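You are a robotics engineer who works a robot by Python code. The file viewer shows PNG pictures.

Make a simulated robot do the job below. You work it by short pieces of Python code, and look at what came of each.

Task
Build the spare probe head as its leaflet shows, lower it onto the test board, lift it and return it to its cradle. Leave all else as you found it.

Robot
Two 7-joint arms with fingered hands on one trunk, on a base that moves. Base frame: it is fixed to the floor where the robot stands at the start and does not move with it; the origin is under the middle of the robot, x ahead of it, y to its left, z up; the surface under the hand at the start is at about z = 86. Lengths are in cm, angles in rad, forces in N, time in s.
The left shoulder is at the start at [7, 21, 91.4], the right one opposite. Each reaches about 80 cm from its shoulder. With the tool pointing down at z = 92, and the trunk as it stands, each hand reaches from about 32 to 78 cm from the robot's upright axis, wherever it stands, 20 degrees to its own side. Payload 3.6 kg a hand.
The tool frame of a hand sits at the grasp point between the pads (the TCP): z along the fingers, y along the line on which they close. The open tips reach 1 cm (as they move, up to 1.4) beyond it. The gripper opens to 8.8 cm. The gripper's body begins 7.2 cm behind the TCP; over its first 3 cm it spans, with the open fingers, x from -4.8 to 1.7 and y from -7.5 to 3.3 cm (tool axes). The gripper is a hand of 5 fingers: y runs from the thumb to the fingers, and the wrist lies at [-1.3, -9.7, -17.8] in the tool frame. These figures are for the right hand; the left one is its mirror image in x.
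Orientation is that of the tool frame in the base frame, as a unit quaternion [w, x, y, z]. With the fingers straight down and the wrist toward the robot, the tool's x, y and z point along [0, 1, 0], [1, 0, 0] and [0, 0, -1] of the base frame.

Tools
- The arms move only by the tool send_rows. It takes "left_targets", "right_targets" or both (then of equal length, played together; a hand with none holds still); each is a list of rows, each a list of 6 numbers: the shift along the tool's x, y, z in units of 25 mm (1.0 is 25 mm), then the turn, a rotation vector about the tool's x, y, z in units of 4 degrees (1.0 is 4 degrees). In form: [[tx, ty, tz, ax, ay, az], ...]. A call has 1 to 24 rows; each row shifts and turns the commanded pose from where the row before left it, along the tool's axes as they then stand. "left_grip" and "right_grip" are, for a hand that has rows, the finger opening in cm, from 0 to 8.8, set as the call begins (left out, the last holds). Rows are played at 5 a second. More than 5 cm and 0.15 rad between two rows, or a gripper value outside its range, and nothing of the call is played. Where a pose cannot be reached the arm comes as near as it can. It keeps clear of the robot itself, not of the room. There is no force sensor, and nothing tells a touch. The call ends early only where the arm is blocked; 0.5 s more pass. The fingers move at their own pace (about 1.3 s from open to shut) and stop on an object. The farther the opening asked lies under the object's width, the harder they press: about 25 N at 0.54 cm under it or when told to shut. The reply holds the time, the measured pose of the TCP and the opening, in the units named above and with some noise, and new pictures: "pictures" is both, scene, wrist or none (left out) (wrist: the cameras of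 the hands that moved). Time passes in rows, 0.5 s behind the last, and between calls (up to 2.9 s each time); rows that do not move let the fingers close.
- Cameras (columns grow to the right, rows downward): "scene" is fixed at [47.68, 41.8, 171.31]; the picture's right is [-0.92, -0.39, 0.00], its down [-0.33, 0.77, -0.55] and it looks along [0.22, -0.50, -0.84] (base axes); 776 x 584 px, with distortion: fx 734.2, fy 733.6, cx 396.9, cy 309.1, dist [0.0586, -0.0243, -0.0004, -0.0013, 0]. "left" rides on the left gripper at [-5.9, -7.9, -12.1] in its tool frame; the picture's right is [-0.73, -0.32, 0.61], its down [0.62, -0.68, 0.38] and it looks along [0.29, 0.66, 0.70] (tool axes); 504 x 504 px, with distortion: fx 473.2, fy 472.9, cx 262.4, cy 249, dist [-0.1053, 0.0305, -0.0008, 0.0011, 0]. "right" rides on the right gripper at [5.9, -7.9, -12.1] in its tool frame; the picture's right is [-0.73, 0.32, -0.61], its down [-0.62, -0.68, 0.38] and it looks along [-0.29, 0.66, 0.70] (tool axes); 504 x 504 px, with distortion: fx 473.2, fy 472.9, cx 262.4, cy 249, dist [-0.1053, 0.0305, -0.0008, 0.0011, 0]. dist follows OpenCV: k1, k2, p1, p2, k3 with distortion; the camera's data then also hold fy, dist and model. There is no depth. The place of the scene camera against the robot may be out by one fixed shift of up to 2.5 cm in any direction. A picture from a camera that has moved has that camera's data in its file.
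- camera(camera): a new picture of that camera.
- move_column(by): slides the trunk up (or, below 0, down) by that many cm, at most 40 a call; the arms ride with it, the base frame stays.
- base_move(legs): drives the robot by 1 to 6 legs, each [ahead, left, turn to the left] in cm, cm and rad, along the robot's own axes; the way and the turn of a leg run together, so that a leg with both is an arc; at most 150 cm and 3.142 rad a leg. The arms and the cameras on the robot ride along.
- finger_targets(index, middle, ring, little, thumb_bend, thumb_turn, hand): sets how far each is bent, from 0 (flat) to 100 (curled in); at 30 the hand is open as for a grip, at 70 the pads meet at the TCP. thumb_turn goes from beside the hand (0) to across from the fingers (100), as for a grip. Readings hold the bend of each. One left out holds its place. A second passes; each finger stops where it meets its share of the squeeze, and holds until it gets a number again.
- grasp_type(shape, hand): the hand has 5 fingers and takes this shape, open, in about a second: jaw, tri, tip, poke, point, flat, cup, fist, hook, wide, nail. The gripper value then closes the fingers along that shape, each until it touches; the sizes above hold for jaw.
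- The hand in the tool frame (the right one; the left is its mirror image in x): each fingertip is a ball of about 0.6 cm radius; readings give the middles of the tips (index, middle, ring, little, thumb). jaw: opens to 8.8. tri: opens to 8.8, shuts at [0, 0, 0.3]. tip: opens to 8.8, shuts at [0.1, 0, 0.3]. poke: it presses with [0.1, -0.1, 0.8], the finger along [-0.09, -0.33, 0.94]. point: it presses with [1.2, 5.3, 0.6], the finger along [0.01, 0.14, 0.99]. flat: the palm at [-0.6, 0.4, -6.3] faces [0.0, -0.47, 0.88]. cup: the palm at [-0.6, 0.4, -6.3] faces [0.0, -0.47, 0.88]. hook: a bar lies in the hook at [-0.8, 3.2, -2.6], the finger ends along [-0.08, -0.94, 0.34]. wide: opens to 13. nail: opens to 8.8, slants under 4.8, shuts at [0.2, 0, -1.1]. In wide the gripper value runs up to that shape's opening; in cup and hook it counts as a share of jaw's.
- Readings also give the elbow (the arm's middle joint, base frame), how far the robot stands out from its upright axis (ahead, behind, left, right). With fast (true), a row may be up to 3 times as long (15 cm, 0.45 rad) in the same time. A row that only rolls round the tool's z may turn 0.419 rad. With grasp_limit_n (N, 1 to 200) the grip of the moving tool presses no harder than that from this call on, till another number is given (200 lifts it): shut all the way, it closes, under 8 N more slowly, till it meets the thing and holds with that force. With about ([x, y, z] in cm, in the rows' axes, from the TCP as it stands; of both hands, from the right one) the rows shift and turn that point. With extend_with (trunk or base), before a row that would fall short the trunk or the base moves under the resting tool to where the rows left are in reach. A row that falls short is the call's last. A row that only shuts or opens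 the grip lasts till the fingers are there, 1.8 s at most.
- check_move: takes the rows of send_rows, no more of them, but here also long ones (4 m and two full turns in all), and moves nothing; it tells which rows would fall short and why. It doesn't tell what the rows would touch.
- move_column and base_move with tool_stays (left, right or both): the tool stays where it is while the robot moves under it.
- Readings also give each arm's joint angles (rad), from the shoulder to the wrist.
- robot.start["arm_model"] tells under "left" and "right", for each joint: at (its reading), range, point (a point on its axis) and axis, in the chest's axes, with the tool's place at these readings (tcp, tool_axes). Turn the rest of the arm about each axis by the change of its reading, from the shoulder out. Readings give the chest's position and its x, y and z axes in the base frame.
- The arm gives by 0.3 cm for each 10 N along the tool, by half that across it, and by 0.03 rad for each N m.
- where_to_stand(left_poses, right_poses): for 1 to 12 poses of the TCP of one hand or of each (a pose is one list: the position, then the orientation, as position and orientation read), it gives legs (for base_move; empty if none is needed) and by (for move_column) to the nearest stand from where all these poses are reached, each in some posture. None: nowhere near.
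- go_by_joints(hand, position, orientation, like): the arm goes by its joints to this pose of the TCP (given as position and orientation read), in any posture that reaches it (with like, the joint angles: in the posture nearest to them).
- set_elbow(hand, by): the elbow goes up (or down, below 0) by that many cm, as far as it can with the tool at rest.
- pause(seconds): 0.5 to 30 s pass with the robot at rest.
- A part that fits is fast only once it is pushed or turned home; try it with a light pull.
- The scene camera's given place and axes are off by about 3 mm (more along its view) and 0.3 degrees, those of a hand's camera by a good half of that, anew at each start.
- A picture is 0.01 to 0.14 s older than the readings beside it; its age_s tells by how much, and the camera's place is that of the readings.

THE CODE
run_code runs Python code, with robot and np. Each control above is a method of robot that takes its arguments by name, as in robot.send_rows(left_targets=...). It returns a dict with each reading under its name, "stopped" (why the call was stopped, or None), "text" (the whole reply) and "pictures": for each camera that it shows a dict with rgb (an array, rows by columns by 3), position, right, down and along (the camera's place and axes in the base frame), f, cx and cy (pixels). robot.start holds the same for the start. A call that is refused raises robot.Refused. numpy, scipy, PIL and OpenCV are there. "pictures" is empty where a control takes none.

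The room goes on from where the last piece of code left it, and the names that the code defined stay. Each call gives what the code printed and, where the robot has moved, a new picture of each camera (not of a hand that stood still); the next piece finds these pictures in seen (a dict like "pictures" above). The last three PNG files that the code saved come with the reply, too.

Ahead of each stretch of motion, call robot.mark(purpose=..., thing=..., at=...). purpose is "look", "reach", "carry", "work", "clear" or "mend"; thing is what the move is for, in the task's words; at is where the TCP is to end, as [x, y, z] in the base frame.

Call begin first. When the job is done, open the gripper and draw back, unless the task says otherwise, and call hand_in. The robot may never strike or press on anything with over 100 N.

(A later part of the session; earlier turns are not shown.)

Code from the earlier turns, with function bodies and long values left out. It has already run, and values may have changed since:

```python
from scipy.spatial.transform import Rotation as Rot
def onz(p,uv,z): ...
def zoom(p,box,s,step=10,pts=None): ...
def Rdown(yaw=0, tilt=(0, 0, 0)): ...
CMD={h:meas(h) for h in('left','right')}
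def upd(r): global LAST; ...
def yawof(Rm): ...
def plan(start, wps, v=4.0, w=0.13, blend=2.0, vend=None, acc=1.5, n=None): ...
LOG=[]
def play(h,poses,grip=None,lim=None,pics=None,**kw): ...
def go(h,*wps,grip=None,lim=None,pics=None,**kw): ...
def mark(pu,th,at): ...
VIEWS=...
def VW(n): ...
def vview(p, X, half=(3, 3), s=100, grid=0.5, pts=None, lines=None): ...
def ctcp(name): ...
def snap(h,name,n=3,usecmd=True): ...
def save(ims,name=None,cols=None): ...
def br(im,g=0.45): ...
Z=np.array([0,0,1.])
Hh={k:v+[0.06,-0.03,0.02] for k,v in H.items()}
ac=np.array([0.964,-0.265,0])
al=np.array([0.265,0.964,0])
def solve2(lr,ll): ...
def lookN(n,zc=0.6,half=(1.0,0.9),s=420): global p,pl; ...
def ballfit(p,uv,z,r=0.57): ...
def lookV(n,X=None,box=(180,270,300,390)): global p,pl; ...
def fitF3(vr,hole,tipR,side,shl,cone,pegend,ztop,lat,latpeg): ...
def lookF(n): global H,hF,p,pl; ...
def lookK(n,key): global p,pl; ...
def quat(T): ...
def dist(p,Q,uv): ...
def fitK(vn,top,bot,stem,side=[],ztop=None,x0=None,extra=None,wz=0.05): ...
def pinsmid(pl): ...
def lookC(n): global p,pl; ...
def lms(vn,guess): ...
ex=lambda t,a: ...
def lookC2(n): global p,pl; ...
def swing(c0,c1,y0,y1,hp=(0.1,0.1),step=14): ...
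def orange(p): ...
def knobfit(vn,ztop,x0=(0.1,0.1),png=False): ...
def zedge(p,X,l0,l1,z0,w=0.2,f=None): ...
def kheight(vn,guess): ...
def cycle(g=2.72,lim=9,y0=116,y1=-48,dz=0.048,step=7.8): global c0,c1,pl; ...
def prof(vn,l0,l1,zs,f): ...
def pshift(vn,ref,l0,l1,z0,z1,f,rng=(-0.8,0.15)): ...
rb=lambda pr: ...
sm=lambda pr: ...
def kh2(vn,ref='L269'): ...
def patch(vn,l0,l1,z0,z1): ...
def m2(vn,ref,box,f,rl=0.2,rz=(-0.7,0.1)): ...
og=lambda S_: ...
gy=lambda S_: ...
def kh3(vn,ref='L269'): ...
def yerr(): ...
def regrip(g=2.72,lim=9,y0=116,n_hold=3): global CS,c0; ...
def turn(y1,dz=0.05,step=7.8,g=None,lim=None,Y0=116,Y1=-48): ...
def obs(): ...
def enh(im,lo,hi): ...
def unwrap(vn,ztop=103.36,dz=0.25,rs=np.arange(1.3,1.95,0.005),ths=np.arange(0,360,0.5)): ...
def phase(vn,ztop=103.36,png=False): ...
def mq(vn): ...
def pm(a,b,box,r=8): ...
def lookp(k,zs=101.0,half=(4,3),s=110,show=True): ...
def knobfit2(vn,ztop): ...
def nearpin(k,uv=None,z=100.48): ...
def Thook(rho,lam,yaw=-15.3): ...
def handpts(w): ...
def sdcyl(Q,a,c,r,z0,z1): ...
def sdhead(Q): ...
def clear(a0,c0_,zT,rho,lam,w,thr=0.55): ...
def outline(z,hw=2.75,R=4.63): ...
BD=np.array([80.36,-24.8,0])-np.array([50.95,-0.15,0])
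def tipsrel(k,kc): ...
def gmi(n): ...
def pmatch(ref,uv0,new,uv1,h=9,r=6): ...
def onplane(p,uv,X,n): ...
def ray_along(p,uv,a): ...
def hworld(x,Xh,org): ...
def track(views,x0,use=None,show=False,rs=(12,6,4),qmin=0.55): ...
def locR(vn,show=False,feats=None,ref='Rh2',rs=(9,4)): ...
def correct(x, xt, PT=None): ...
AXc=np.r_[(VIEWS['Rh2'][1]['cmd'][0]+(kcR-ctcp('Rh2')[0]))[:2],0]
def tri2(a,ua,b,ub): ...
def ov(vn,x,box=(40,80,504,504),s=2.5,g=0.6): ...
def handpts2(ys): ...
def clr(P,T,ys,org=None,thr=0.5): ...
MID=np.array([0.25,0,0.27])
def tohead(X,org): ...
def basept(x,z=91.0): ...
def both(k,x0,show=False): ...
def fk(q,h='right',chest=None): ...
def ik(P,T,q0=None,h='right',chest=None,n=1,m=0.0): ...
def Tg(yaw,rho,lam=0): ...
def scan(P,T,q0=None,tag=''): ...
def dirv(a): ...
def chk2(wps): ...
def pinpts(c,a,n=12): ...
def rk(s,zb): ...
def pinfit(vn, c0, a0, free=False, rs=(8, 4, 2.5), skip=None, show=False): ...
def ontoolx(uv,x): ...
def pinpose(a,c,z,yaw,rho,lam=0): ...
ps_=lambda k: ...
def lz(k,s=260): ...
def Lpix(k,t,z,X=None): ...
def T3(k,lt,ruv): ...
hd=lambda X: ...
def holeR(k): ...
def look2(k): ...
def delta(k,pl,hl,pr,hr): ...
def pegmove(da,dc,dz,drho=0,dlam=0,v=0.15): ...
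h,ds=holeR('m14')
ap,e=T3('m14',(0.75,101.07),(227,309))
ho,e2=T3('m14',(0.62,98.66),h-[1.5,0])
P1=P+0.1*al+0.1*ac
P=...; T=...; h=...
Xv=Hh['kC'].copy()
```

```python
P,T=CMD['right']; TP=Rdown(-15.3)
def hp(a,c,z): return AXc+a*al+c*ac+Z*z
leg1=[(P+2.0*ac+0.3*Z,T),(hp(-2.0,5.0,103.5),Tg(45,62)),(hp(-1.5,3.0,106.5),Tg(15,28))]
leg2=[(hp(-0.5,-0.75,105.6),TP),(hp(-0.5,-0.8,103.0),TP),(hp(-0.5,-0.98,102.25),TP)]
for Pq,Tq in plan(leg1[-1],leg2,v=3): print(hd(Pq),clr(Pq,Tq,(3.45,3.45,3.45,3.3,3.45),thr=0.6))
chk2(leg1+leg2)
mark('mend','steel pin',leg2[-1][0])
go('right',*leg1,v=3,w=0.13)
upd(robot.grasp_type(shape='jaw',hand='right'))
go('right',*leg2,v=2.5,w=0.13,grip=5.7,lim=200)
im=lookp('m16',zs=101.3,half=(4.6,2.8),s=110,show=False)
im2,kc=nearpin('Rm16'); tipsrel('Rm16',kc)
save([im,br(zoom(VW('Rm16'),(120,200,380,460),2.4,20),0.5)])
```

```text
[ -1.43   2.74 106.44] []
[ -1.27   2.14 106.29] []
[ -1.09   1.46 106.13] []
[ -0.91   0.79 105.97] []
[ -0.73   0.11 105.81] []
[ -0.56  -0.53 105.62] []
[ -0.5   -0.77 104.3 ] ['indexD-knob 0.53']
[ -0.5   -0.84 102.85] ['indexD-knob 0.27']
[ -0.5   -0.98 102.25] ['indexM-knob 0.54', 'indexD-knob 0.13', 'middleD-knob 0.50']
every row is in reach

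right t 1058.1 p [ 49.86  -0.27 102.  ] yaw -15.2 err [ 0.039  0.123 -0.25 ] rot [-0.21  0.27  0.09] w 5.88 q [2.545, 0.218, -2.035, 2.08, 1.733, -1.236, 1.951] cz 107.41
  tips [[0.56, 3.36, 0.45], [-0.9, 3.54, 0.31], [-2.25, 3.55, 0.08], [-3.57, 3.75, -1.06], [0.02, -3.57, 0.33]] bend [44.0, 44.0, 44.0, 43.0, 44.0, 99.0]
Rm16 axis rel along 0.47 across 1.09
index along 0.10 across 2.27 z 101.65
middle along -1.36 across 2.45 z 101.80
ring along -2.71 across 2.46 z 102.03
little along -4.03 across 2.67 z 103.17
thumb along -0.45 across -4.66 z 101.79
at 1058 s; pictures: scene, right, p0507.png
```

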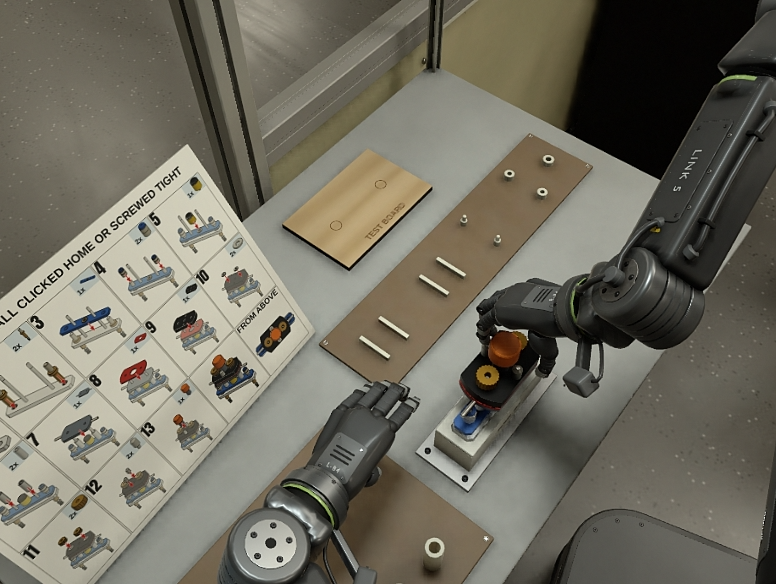

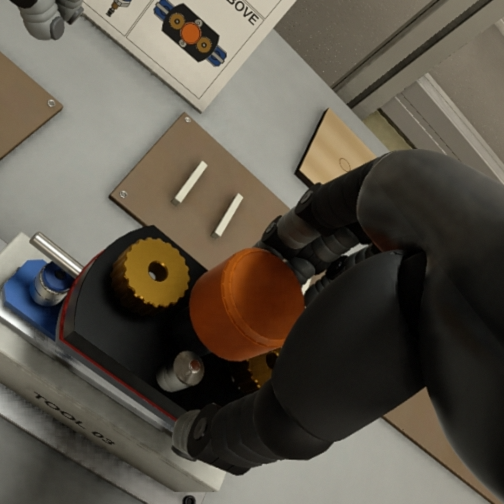

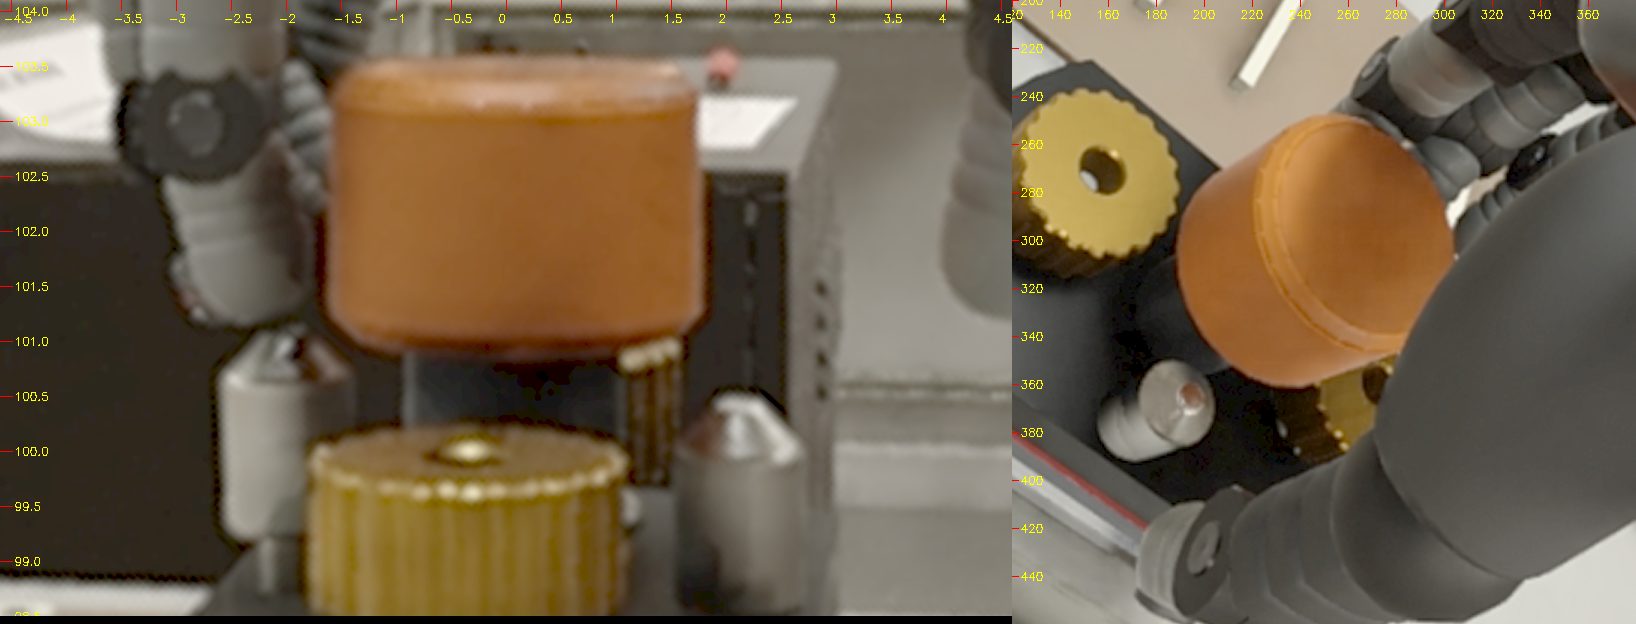

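```python
P,T=CMD['right']; Pp0=P-0.06*al-0.15*ac-0.03*Z; Pp1=Pp0-0.12*ac-0.85*Z
mark('mend','steel pin',Pp1)
go('right',(Pp0,T),(Pp1,T),v=0.2,blend=0.05)
im=lookp('m17',zs=101.0,half=(4.6,2.8),s=110,show=False)
im2,kc=nearpin('Rm17'); tipsrel('Rm17',kc); print(track(['Lm17'],[0]*6))
save([im,br(zoom(VW('Rm17'),(120,200,380,460),2.4,20),0.5)])
```

```text
right t 1059.9 p [ 49.47  -0.52 101.7 ] yaw -15.1 err [-0.075 -0.141  0.33 ] rot [-0.11 -0.23  0.19] w 5.83 q [2.543, 0.213, -2.039, 2.101, 1.714, -1.23, 1.983] cz 107.37
  tips [[0.49, 3.44, 0.29], [-0.9, 3.54, 0.31], [-2.25, 3.55, 0.08], [-3.57, 3.75, -1.06], [0.02, -3.57, 0.33]] bend [43.0, 44.0, 44.0, 43.0, 43.0, 99.0]
Rm17 axis rel along 0.58 across 1.35
index along -0.08 across 2.09 z 101.25
middle along -1.47 across 2.19 z 101.24
ring along -2.82 across 2.21 z 101.47
little along -4.14 across 2.41 z 102.61
thumb along -0.57 across -4.92 z 101.20
(array([-0.06,  0.02,  0.01, -0.08, -0.13,  0.18]), 12, 0.07)
at 1060 s; pictures: scene, right, p0508.png
```

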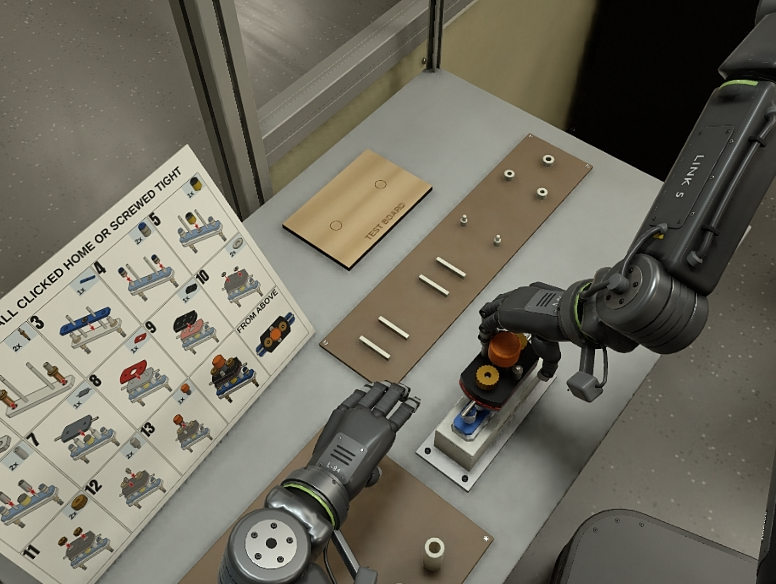

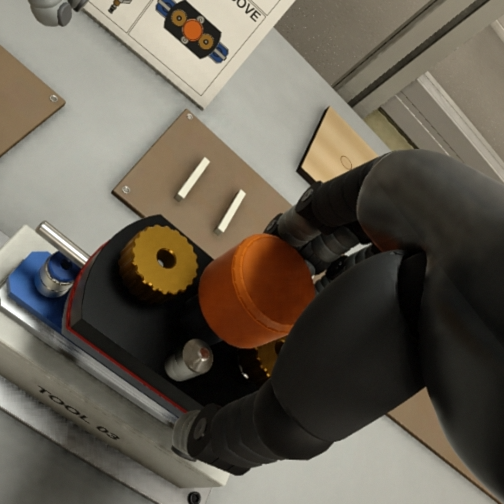

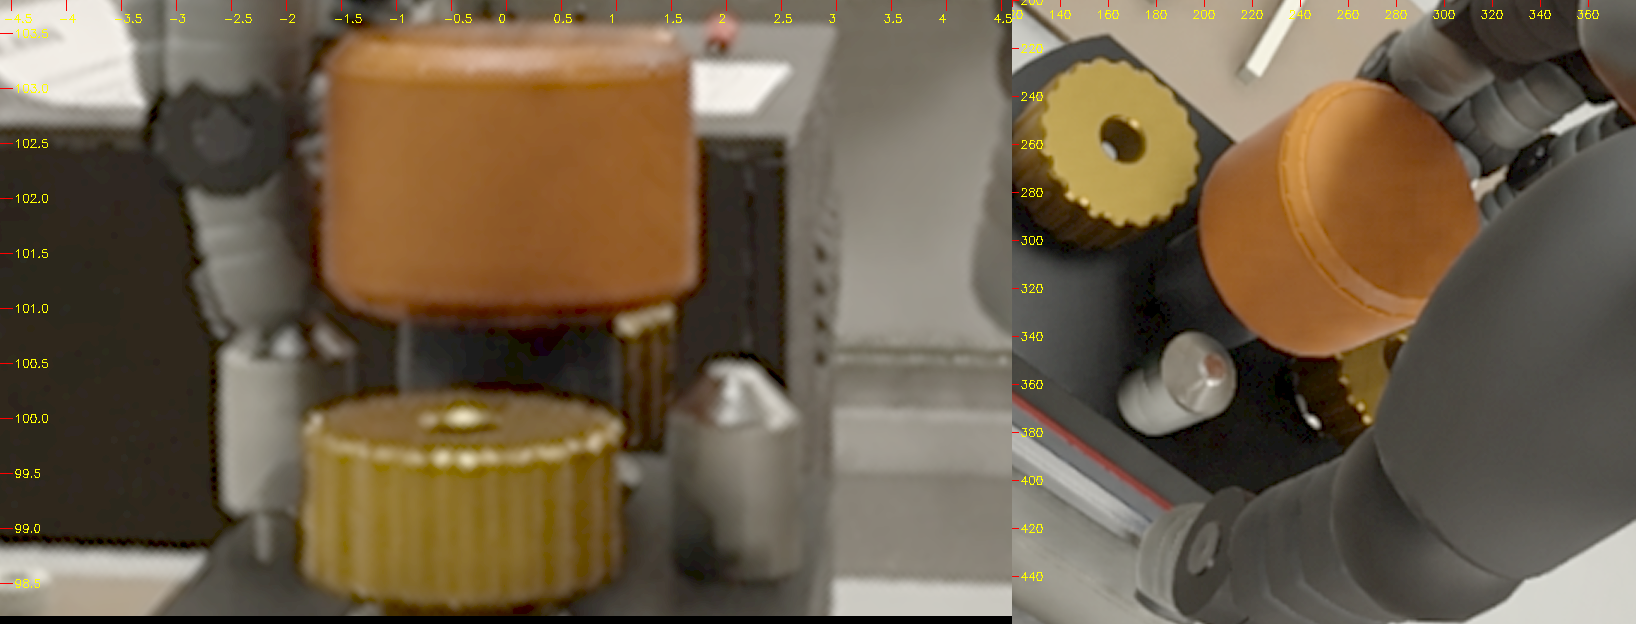

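```python
Pp2=Pp1-0.1*ac+0.04*al-0.9*Z
mark('mend','steel pin',Pp2)
go('right',(Pp2,T),v=0.2)
im=lookp('m18',zs=101.0,half=(4.6,2.8),s=110,show=False)
im2,kc=nearpin('Rm18'); tipsrel('Rm18',kc); print(track(['Lm18'],[0]*6))
save([im,br(zoom(VW('Rm18'),(120,200,380,460),2.4,20),0.5)])
```

```text
right t 1061.4 p [ 49.54  -0.28 101.07] yaw -15.3 err [0.081 0.034 0.6  ] rot [-0.11 -0.8   0.03] w 5.74 q [2.534, 0.202, -2.046, 2.11, 1.691, -1.223, 2.009] cz 107.45
  tips [[0.49, 3.44, 0.29], [-0.9, 3.54, 0.31], [-2.25, 3.55, 0.08], [-3.57, 3.75, -1.06], [0.02, -3.57, 0.33]] bend [44.0, 44.0, 44.0, 43.0, 43.0, 99.0]
Rm18 axis rel along 0.51 across 1.27
index along -0.02 across 2.18 z 100.61
middle along -1.41 across 2.28 z 100.59
ring along -2.76 across 2.29 z 100.82
little along -4.08 across 2.48 z 101.96
thumb along -0.49 across -4.83 z 100.51
(array([-0.06,  0.08,  0.01, -0.21, -0.17,  0.08]), 12, 0.17)
at 1061 s; pictures: scene, right, p0509.png
```

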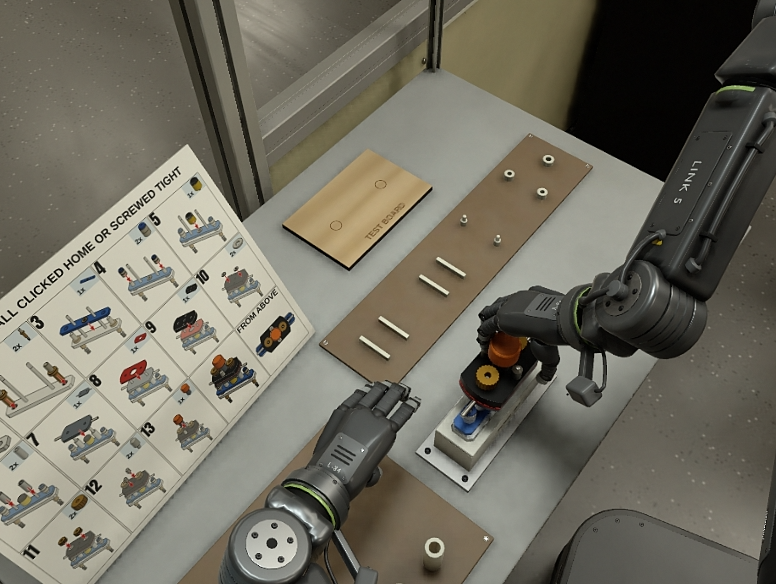

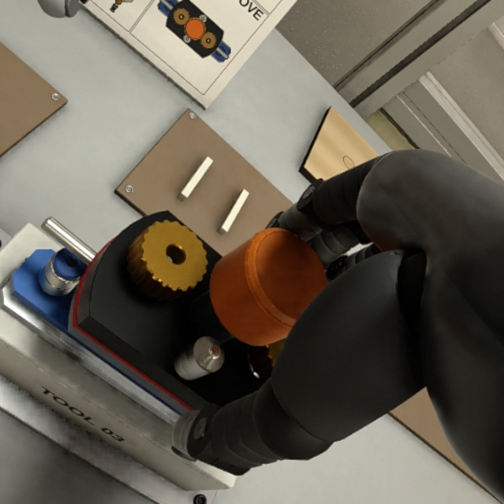

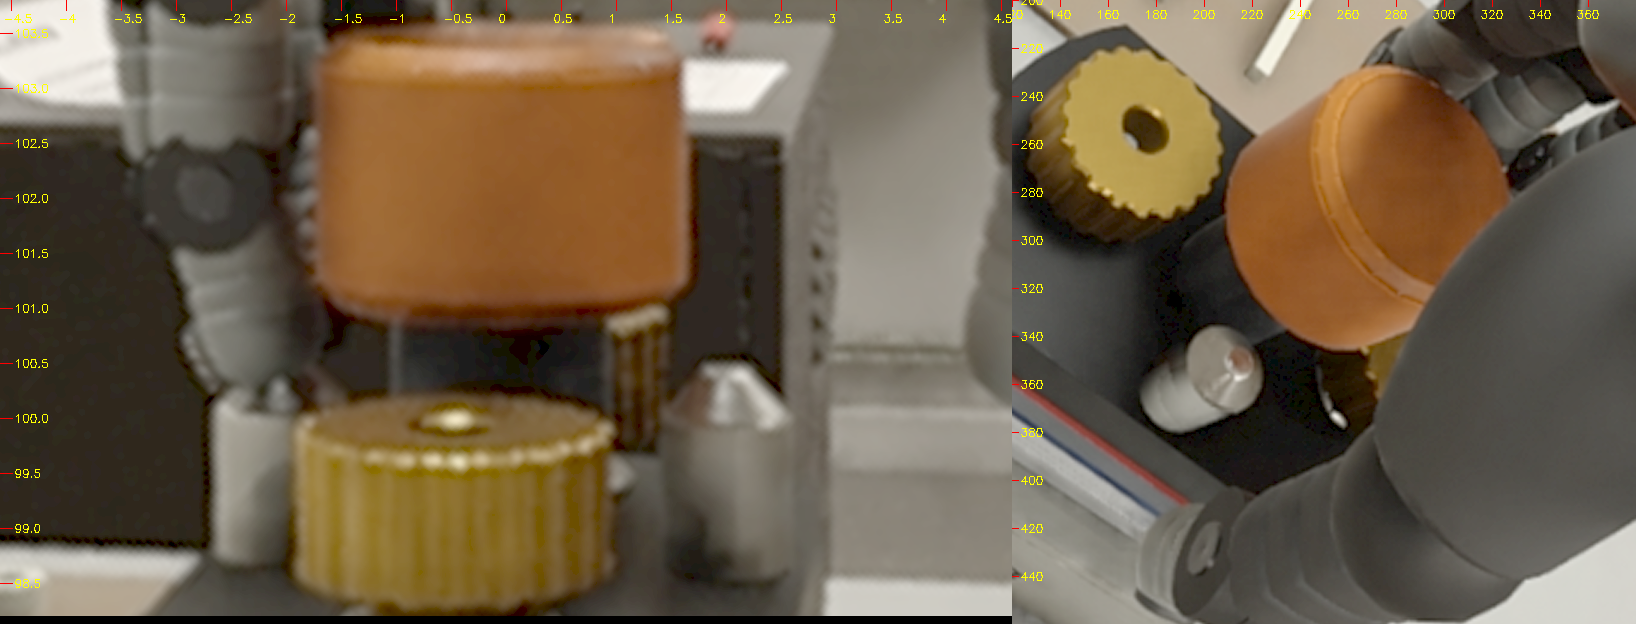

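```python
Pr=hp(-0.5,-0.75,102.5)
mark('clear','steel pin',Pr)
go('right',(Pp1,T),(Pp0,T),(Pr,T),v=0.6,blend=0.2)
im=lookp('m19',zs=100.2,half=(3.4,2.2),s=140,show=False)
Xv=Hh['kC'].copy(); Xv[2]=100.2
print(track(['Lm19'],[0]*6))
save([im,br(vview(VW('Lq18'),Xv,(3.4,2.2),140,0.5),0.45),br(vview(VW('Lp0'),Xv,(3.4,2.2),140,0.5),0.45),br(vview(VW('Lh1'),Xv,(3.4,2.2),140,0.5),0.45)],cols=2)
```

```text
right t 1062.7 p [ 50.12  -0.43 102.38] yaw -15.3 err [ 0.077  0.024 -0.12 ] rot [-0.21  0.27  0.03] w 5.79 q [2.538, 0.223, -2.026, 2.07, 1.733, -1.248, 1.937] cz 107.41
  tips [[0.53, 3.34, 0.44], [-0.9, 3.54, 0.31], [-2.25, 3.55, 0.08], [-3.57, 3.75, -1.06], [0.02, -3.57, 0.33]] bend [45.0, 44.0, 44.0, 43.0, 43.0, 99.0]
(array([-0.08, -0.  ,  0.  ,  0.02, -0.09,  0.27]), 12, 0.09)
at 1063 s; pictures: scene, right, p0510.png
```

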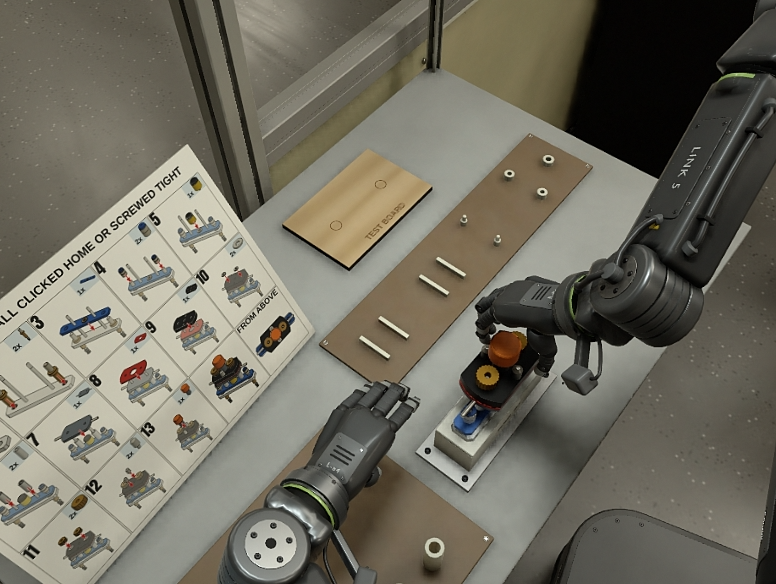

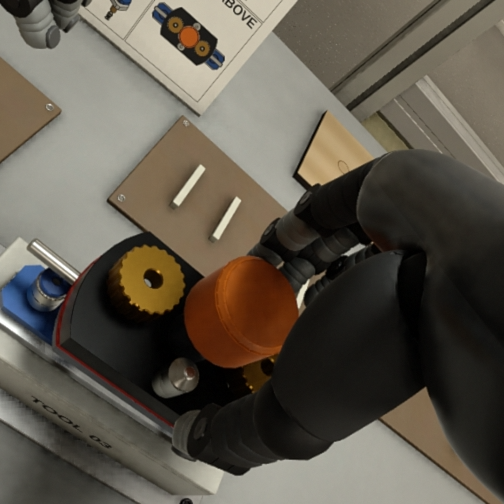

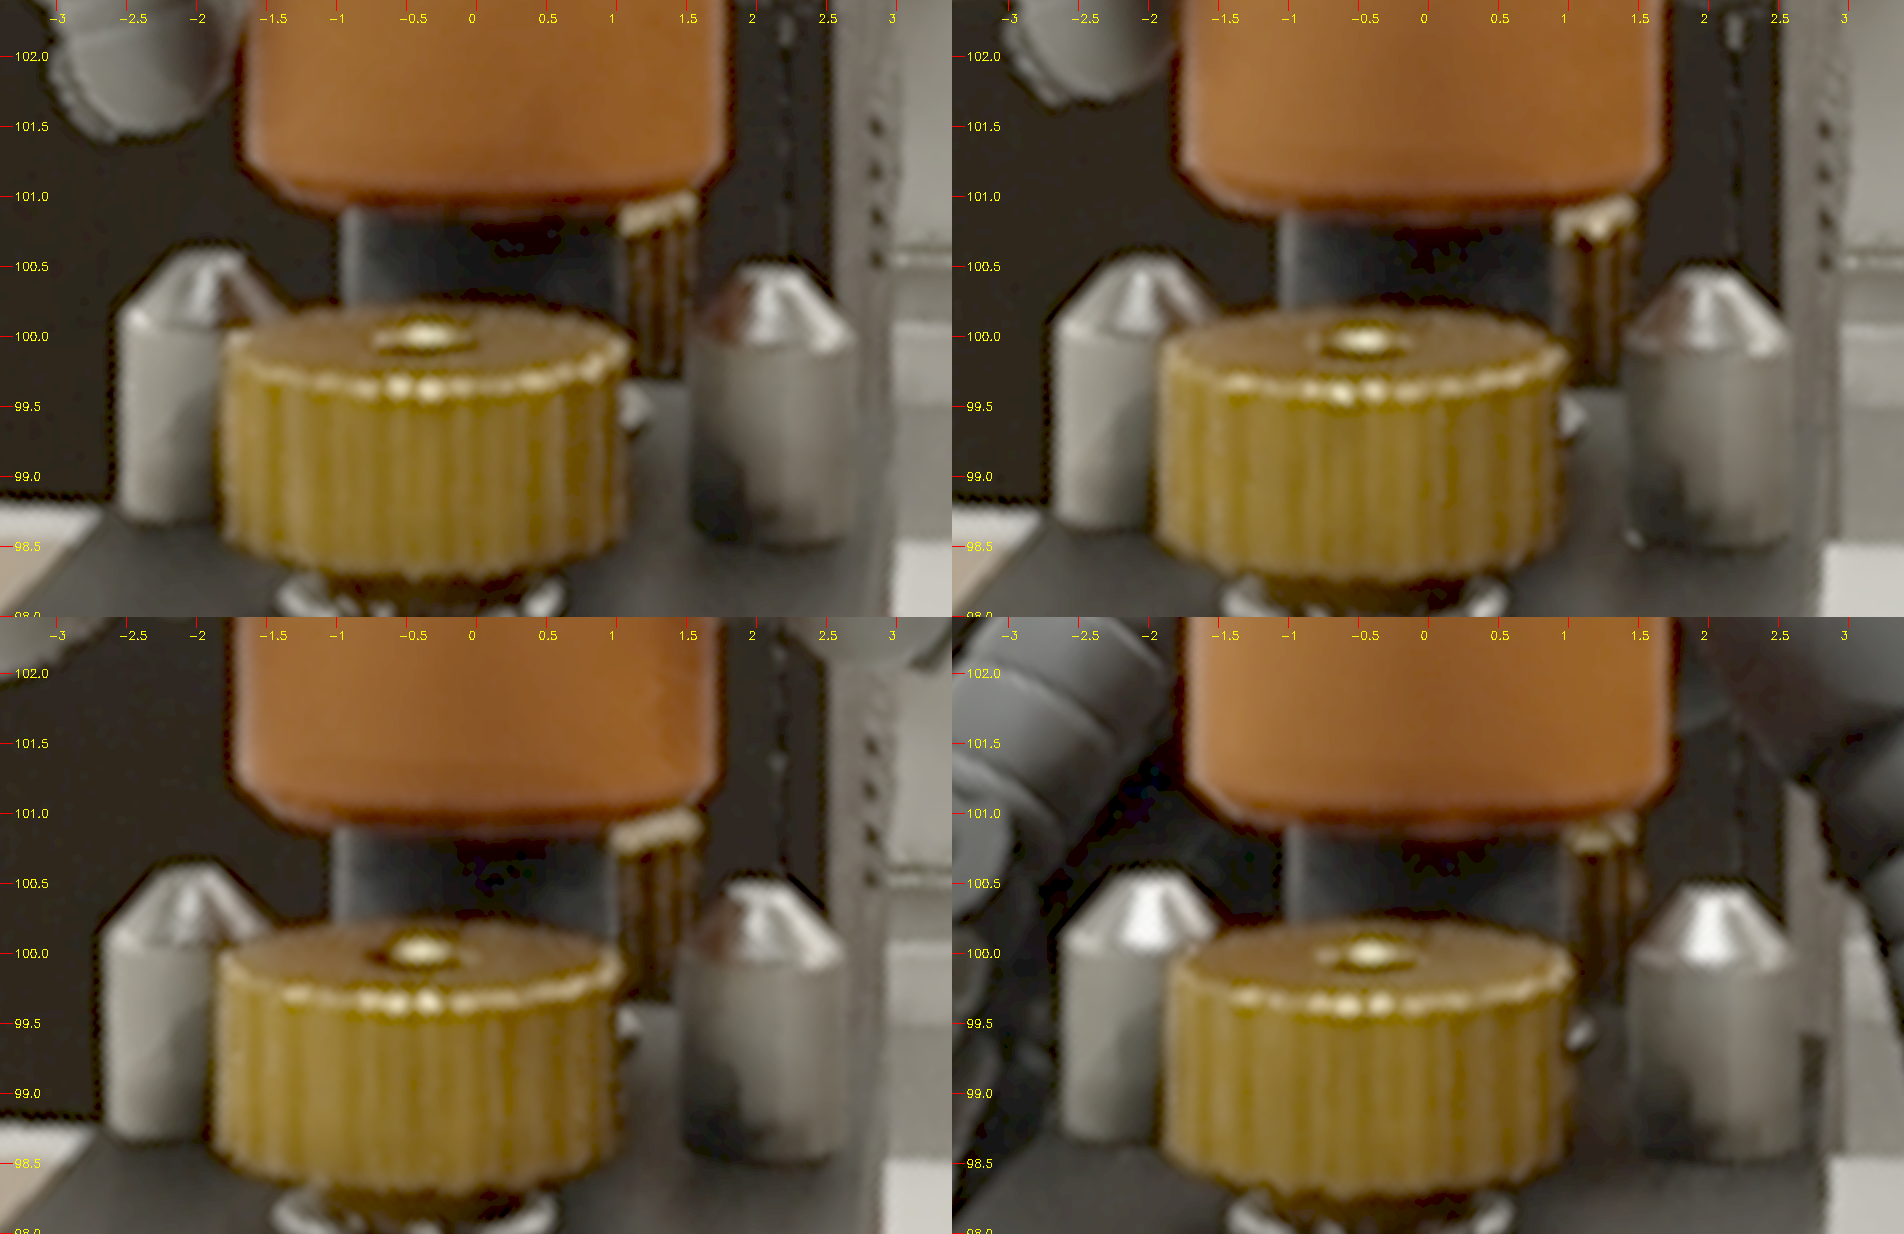

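```python
snap('scene','Sm19',6); S=VW('Sm19')
print('posts',onz(S,np.array([(245,218),(270,203),(432,68)],float),86.03).round(1))
print('board corners',onz(S,np.array([(283,225),(369,149),(432,187),(349,266)],float),87.0).round(1))
TK=Rdown(21.5)@Rot.from_euler('x',-5,degrees=True).as_matrix()
PK=AXc+Z*100.2-TK@MID+0.05*al-0.08*TK[:,1]
wps=[(PK+Z*1.9,TK),(PK,TK)]
for Pq,Tq in plan(CMD['right'],wps,v=1.5,w=0.12,blend=0.5): print(hd(Pq),clr(Pq,Tq,(3.3,6,6,5.3,3.4),thr=0.5))
chk2(wps+[(PK+Z*6.5,TK),(PK+Z*6.5+BD*0.4,TK),(PK+Z*2+BD,TK),(PK+BD-Z*0.5,TK)])
q=ik(PK+BD,TK)[0][1]; print(q.round(2),fk(q)[2].round(0))
save([zoom(S,(200,0,560,320),3,20)])
```

```text
posts [[ 95.2 -16.3  86. ]
 [ 93.2 -20.4  86. ]
 [ 82.1 -59.3  86. ]]
board corners [[ 88.8 -16.6  87. ]
 [ 83.7 -36.   87. ]
 [ 71.4 -32.4  87. ]
 [ 76.7 -13.7  87. ]]
[ -0.46  -0.65 102.48] ['indexD-knob 0.29']
[ -0.41  -0.5  102.46] ['indexD-knob 0.41']
[ -0.36  -0.36 102.43] []
[ -0.31  -0.22 102.41] []
[ -0.26  -0.07 102.39] []
[ -0.22   0.06 102.23] []
[ -0.21   0.07 101.05] []
[ -0.21   0.07 100.46] []
every row is in reach

[ 1.84  0.58 -1.8   0.87  1.89 -0.93 -0.13] [[ 15. -14. 107.]
 [ 15. -21. 107.]
 [ 23. -26. 110.]
 [ 42. -35. 114.]
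 [ 51. -36. 116.]
 [ 70. -30. 117.]
 [ 74. -29. 113.]]
at 1063 s; pictures: scene, p0511.png
```

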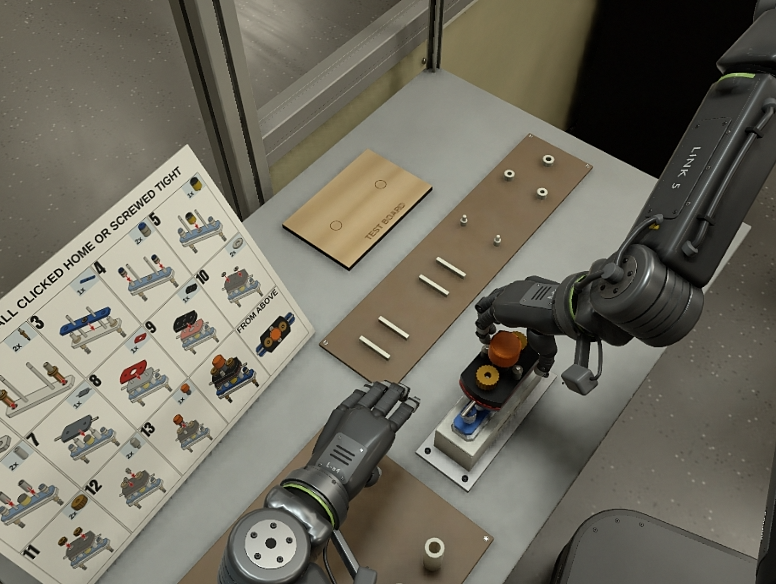

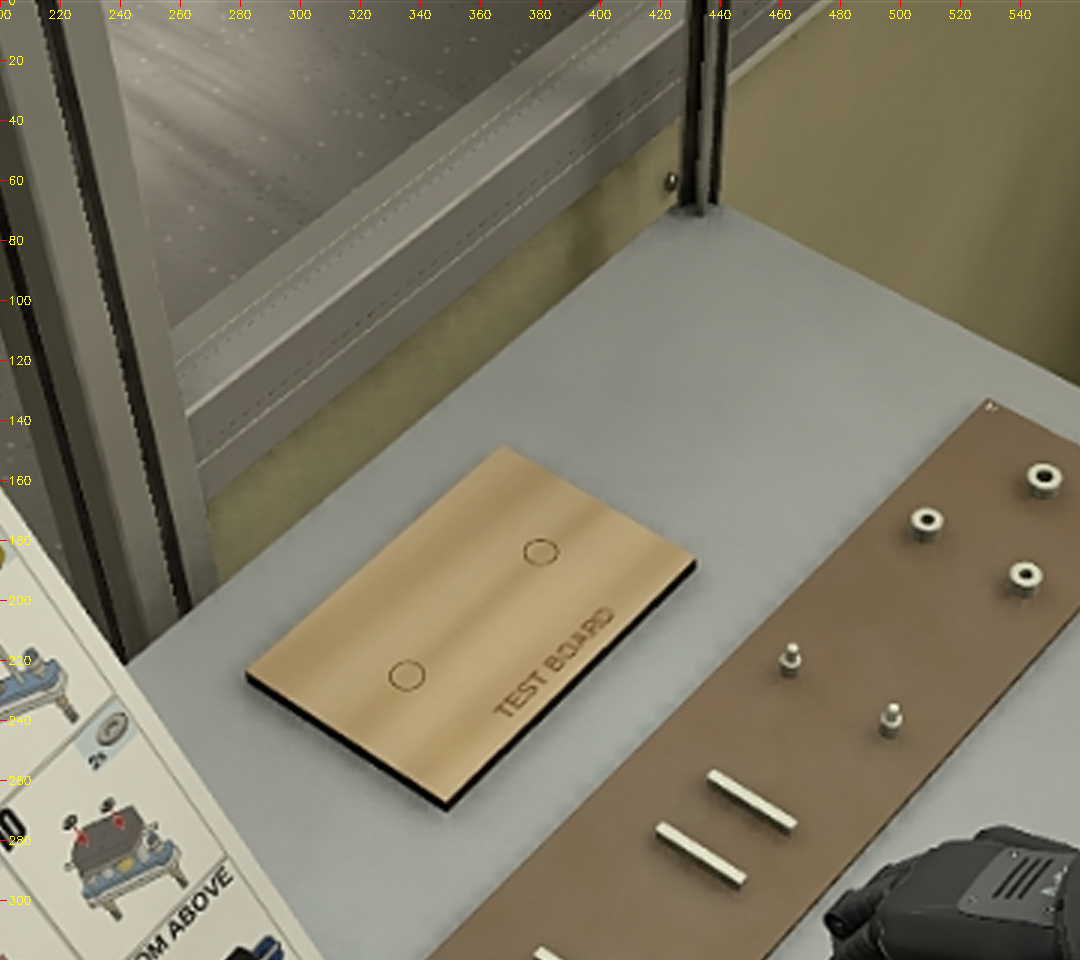

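```python
mark('reach','probe head',PK)
upd(robot.finger_targets(hand='right',index=45,middle=22,ring=22,little=22,thumb_bend=47,thumb_turn=100))
go('right',*wps,v=1.5,w=0.12,blend=0.5)
x=both('t1',[0]*6,show=True)
kf=knobfit('Rt1',103.36,x0=(0.25,0.35)); print(kf)
Pc,Tc=ctcp('Rt1'); kc=Pc+Tc@kf[0]; print(kc); tipsrel('Rt1',kc)
```

```text
right t 1066.0 p [ 50.97  -0.3  100.54] yaw 21.4 err [0.063 0.093 0.078] rot [ 0.03  0.06 -0.05] w 5.07 q [2.438, 0.457, -2.061, 2.243, 1.363, -0.911, 1.529] cz 107.46
  tips [[0.43, 3.28, 0.39], [-0.99, 6.08, 0.16], [-2.39, 6.0, -0.24], [-3.77, 5.34, -1.9], [-0.02, -3.22, 0.3]] bend [45.0, 22.0, 22.0, 23.0, 60.0, 99.0]
(array([-0.06, -0.04, -0.01, -0.08,  0.18,  0.09]), 12, 0.11) (array([-0.04,  0.02, -0.04,  0.14, -0.04,  0.32]), 10, 0.08)
(array([-0.05, -0.02,  0.01,  0.04, -0.02,  0.29]), 22, 0.32) [[-0.05, -0.05, 0.01], [-0.05, 0.01, 0.01]]
(array([ 0.219,  0.37 , -2.821]), 27, 0.25)
[ 50.985  -0.13  103.36 ]
index along 2.07 across 2.41 z 100.41
middle along 2.59 across 5.48 z 100.88
ring along 1.40 across 6.23 z 101.27
little along -0.18 across 6.42 z 102.87
thumb along -2.17 across -2.51 z 99.94
at 1066 s; pictures: scene, right, p0512.png
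```

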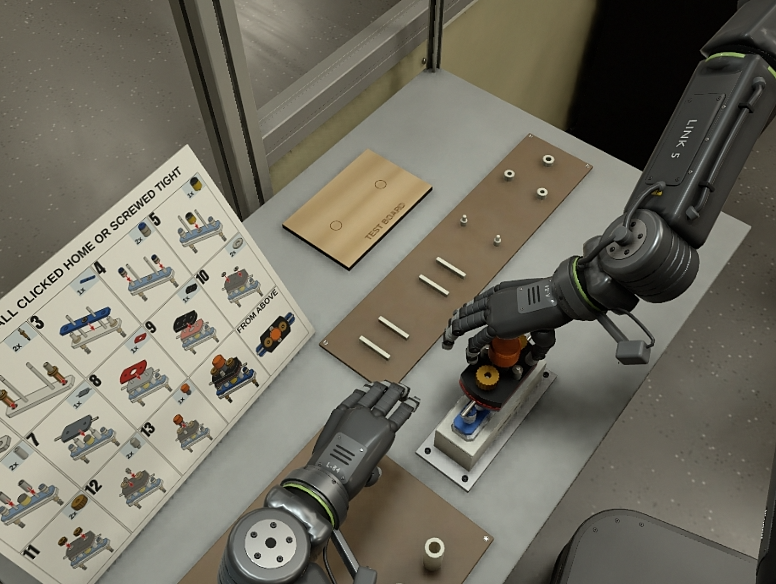

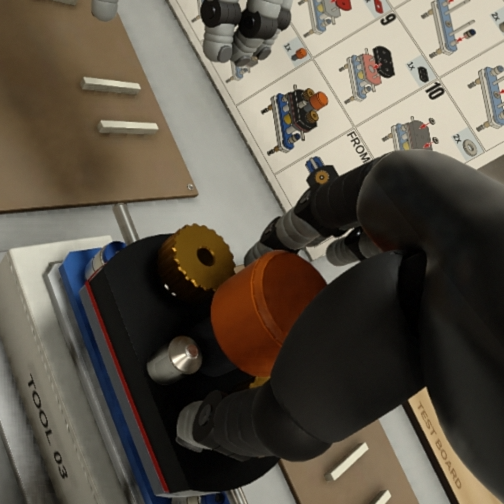

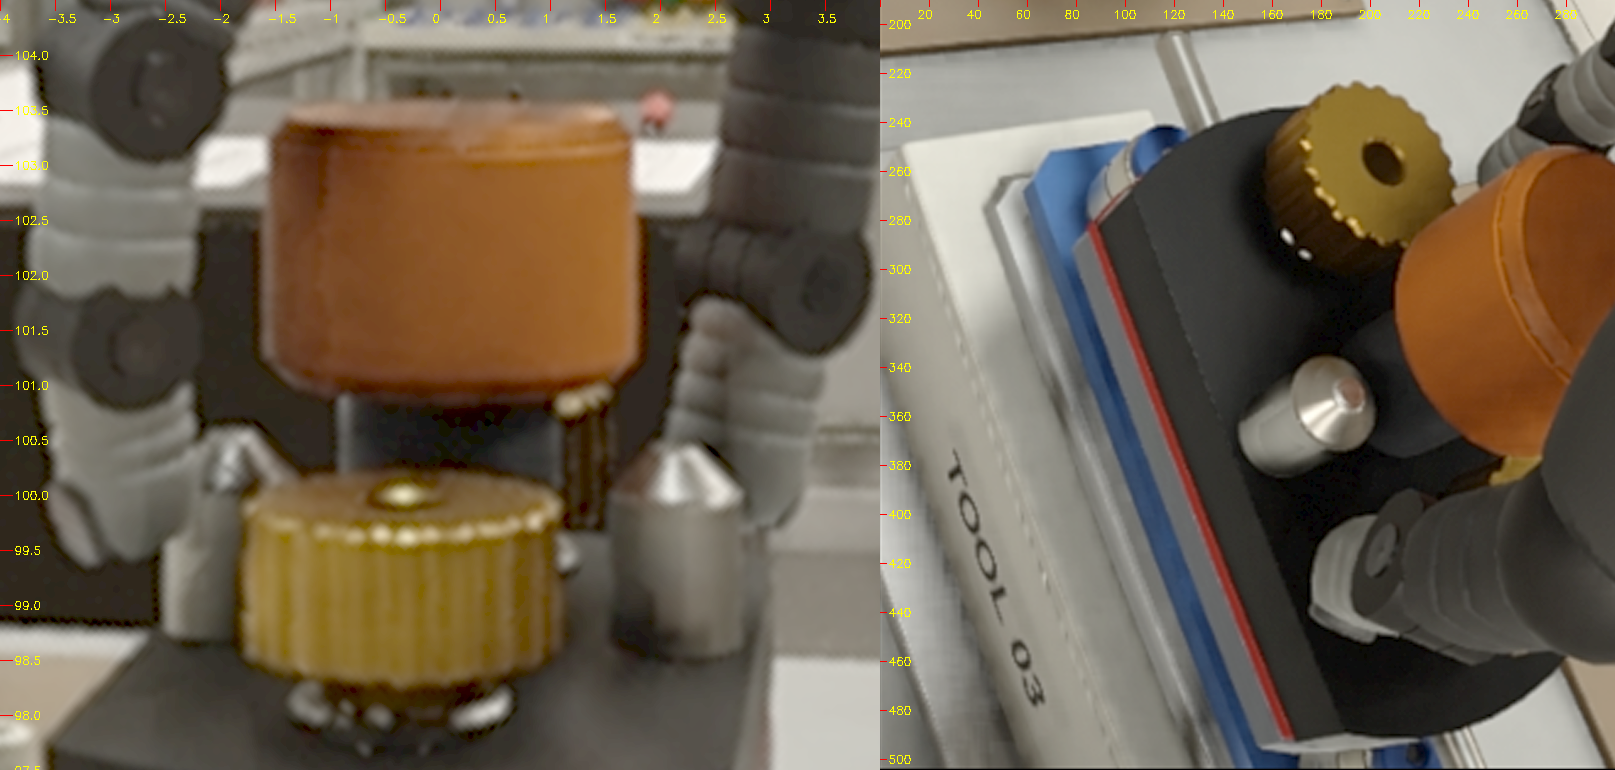

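```python
mark('reach','probe head',PK)
r=upd(robot.finger_targets(hand='right',index=66,thumb_bend=66,thumb_turn=100))
x=both('t2',[0]*6,show=True)
Pc,Tc=ctcp('Rt2'); tipsrel('Rt2',hworld(x,np.array([0,0,100.]),np.array([50.985,-0.13,0])+0.05*al)[0])
```

```text
right t 1067.4 p [ 50.8   -0.47 100.53] yaw 21.1 err [-0.107 -0.077  0.068] rot [ 0.05  0.06 -0.37] w 1.58 q [2.438, 0.459, -2.061, 2.244, 1.361, -0.913, 1.532] cz 107.59
  tips [[0.64, 1.8, 0.49], [-0.99, 6.08, 0.16], [-2.39, 6.0, -0.24], [-3.77, 5.34, -1.9], [-0.05, -1.15, 0.35]] bend [57.0, 22.0, 22.0, 23.0, 67.0, 100.0]
(array([ 0.02,  0.09, -0.01, -1.06,  0.23,  0.13]), 12, 0.2) (array([-0.01,  0.07, -0.02, -0.83, -0.06,  0.34]), 9, 0.29)
(array([-0.02,  0.08, -0.02, -0.8 , -0.05,  0.21]), 22, 0.62) [[-0.03, -0.02, -0.02], [-0.02, 0.03, -0.01]]
index along 1.20 across 0.92 z 100.15
middle along 2.42 across 5.29 z 100.84
ring along 1.22 across 6.03 z 101.23
little along -0.36 across 6.22 z 102.82
thumb along -1.11 across -1.04 z 100.03
at 1067 s; pictures: scene, right, p0513.png
```

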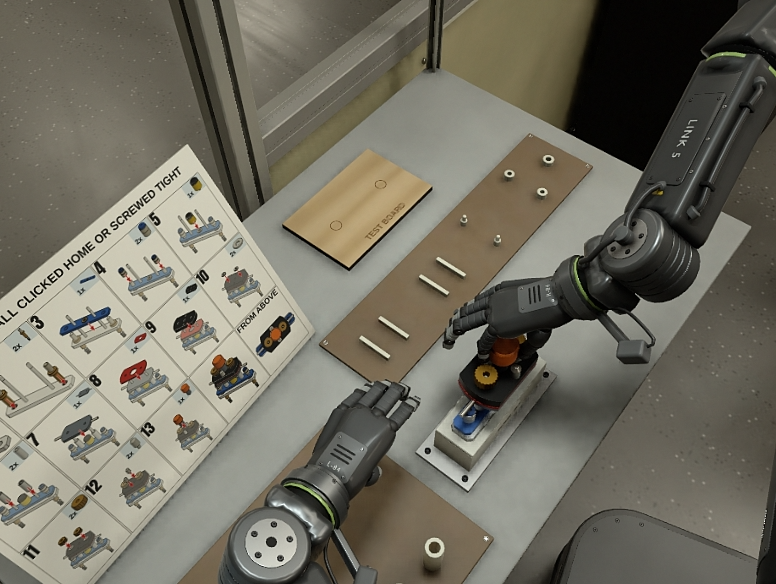

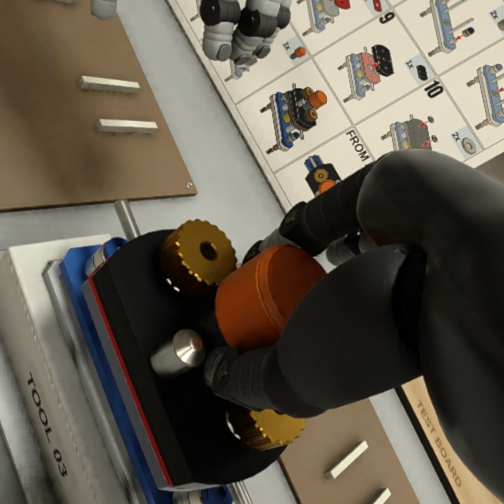

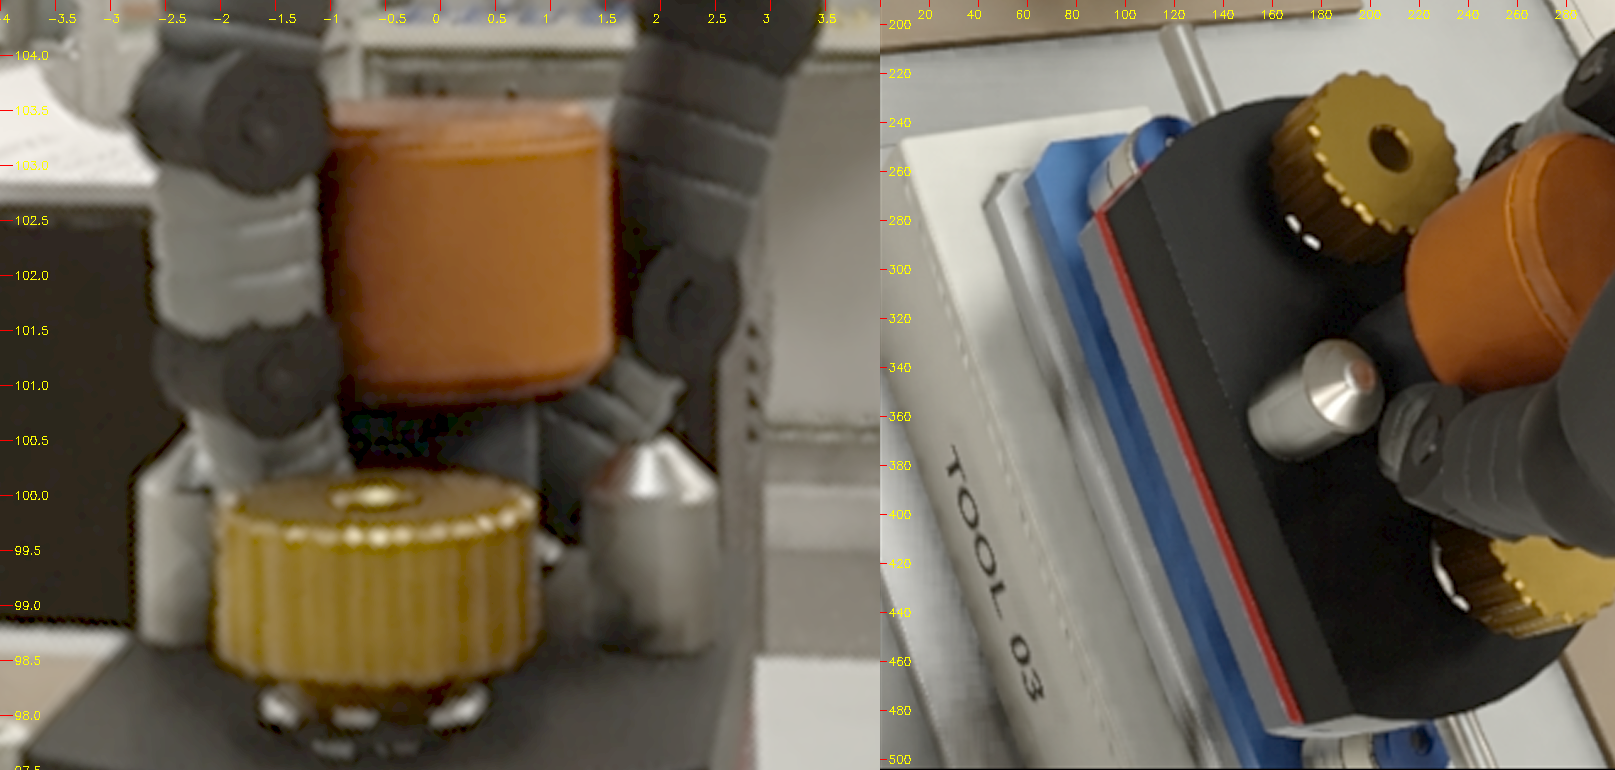

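```python
PL=PK-0.2*TK[:,1]; PL[2]=PK[2]
mark('carry','probe head',PL+Z*2.2)
go('right',(PL+Z*0.4,TK),(PL+Z*2.2,TK),v=0.4,blend=0.3)
x=both('t3',[0,0,2.0,-0.5,0.3,0],show=True)
print('tips',basept(x,87.05))
```

```text
right t 1069.1 p [ 50.69  -0.51 102.65] yaw 21.3 err [-0.032 -0.044 -0.012] rot [-0.06  0.12 -0.22] w 1.63 q [2.473, 0.478, -2.023, 2.22, 1.454, -0.934, 1.457] cz 107.5
  tips [[0.73, 1.96, 0.52], [-0.99, 6.08, 0.16], [-2.39, 6.0, -0.24], [-3.77, 5.34, -1.9], [0.01, -1.14, 0.23]] bend [56.0, 22.0, 22.0, 23.0, 66.0, 100.0]
(array([-0.09, -0.1 ,  2.13, -1.29, -0.34,  1.71]), 10, 0.31) (array([-0.05, -0.09,  2.05, -1.65, -0.04,  1.7 ]), 10, 0.36)
(array([-0.07, -0.11,  2.12, -1.3 , -0.14,  1.66]), 20, 0.43) [[-0.09, -0.41, 2.11], [-0.08, -0.06, 2.13]]
tips [[-0.1, -0.5, 2.11], [-0.09, -0.15, 2.14]]
at 1069 s; pictures: scene, right, p0514.png
```

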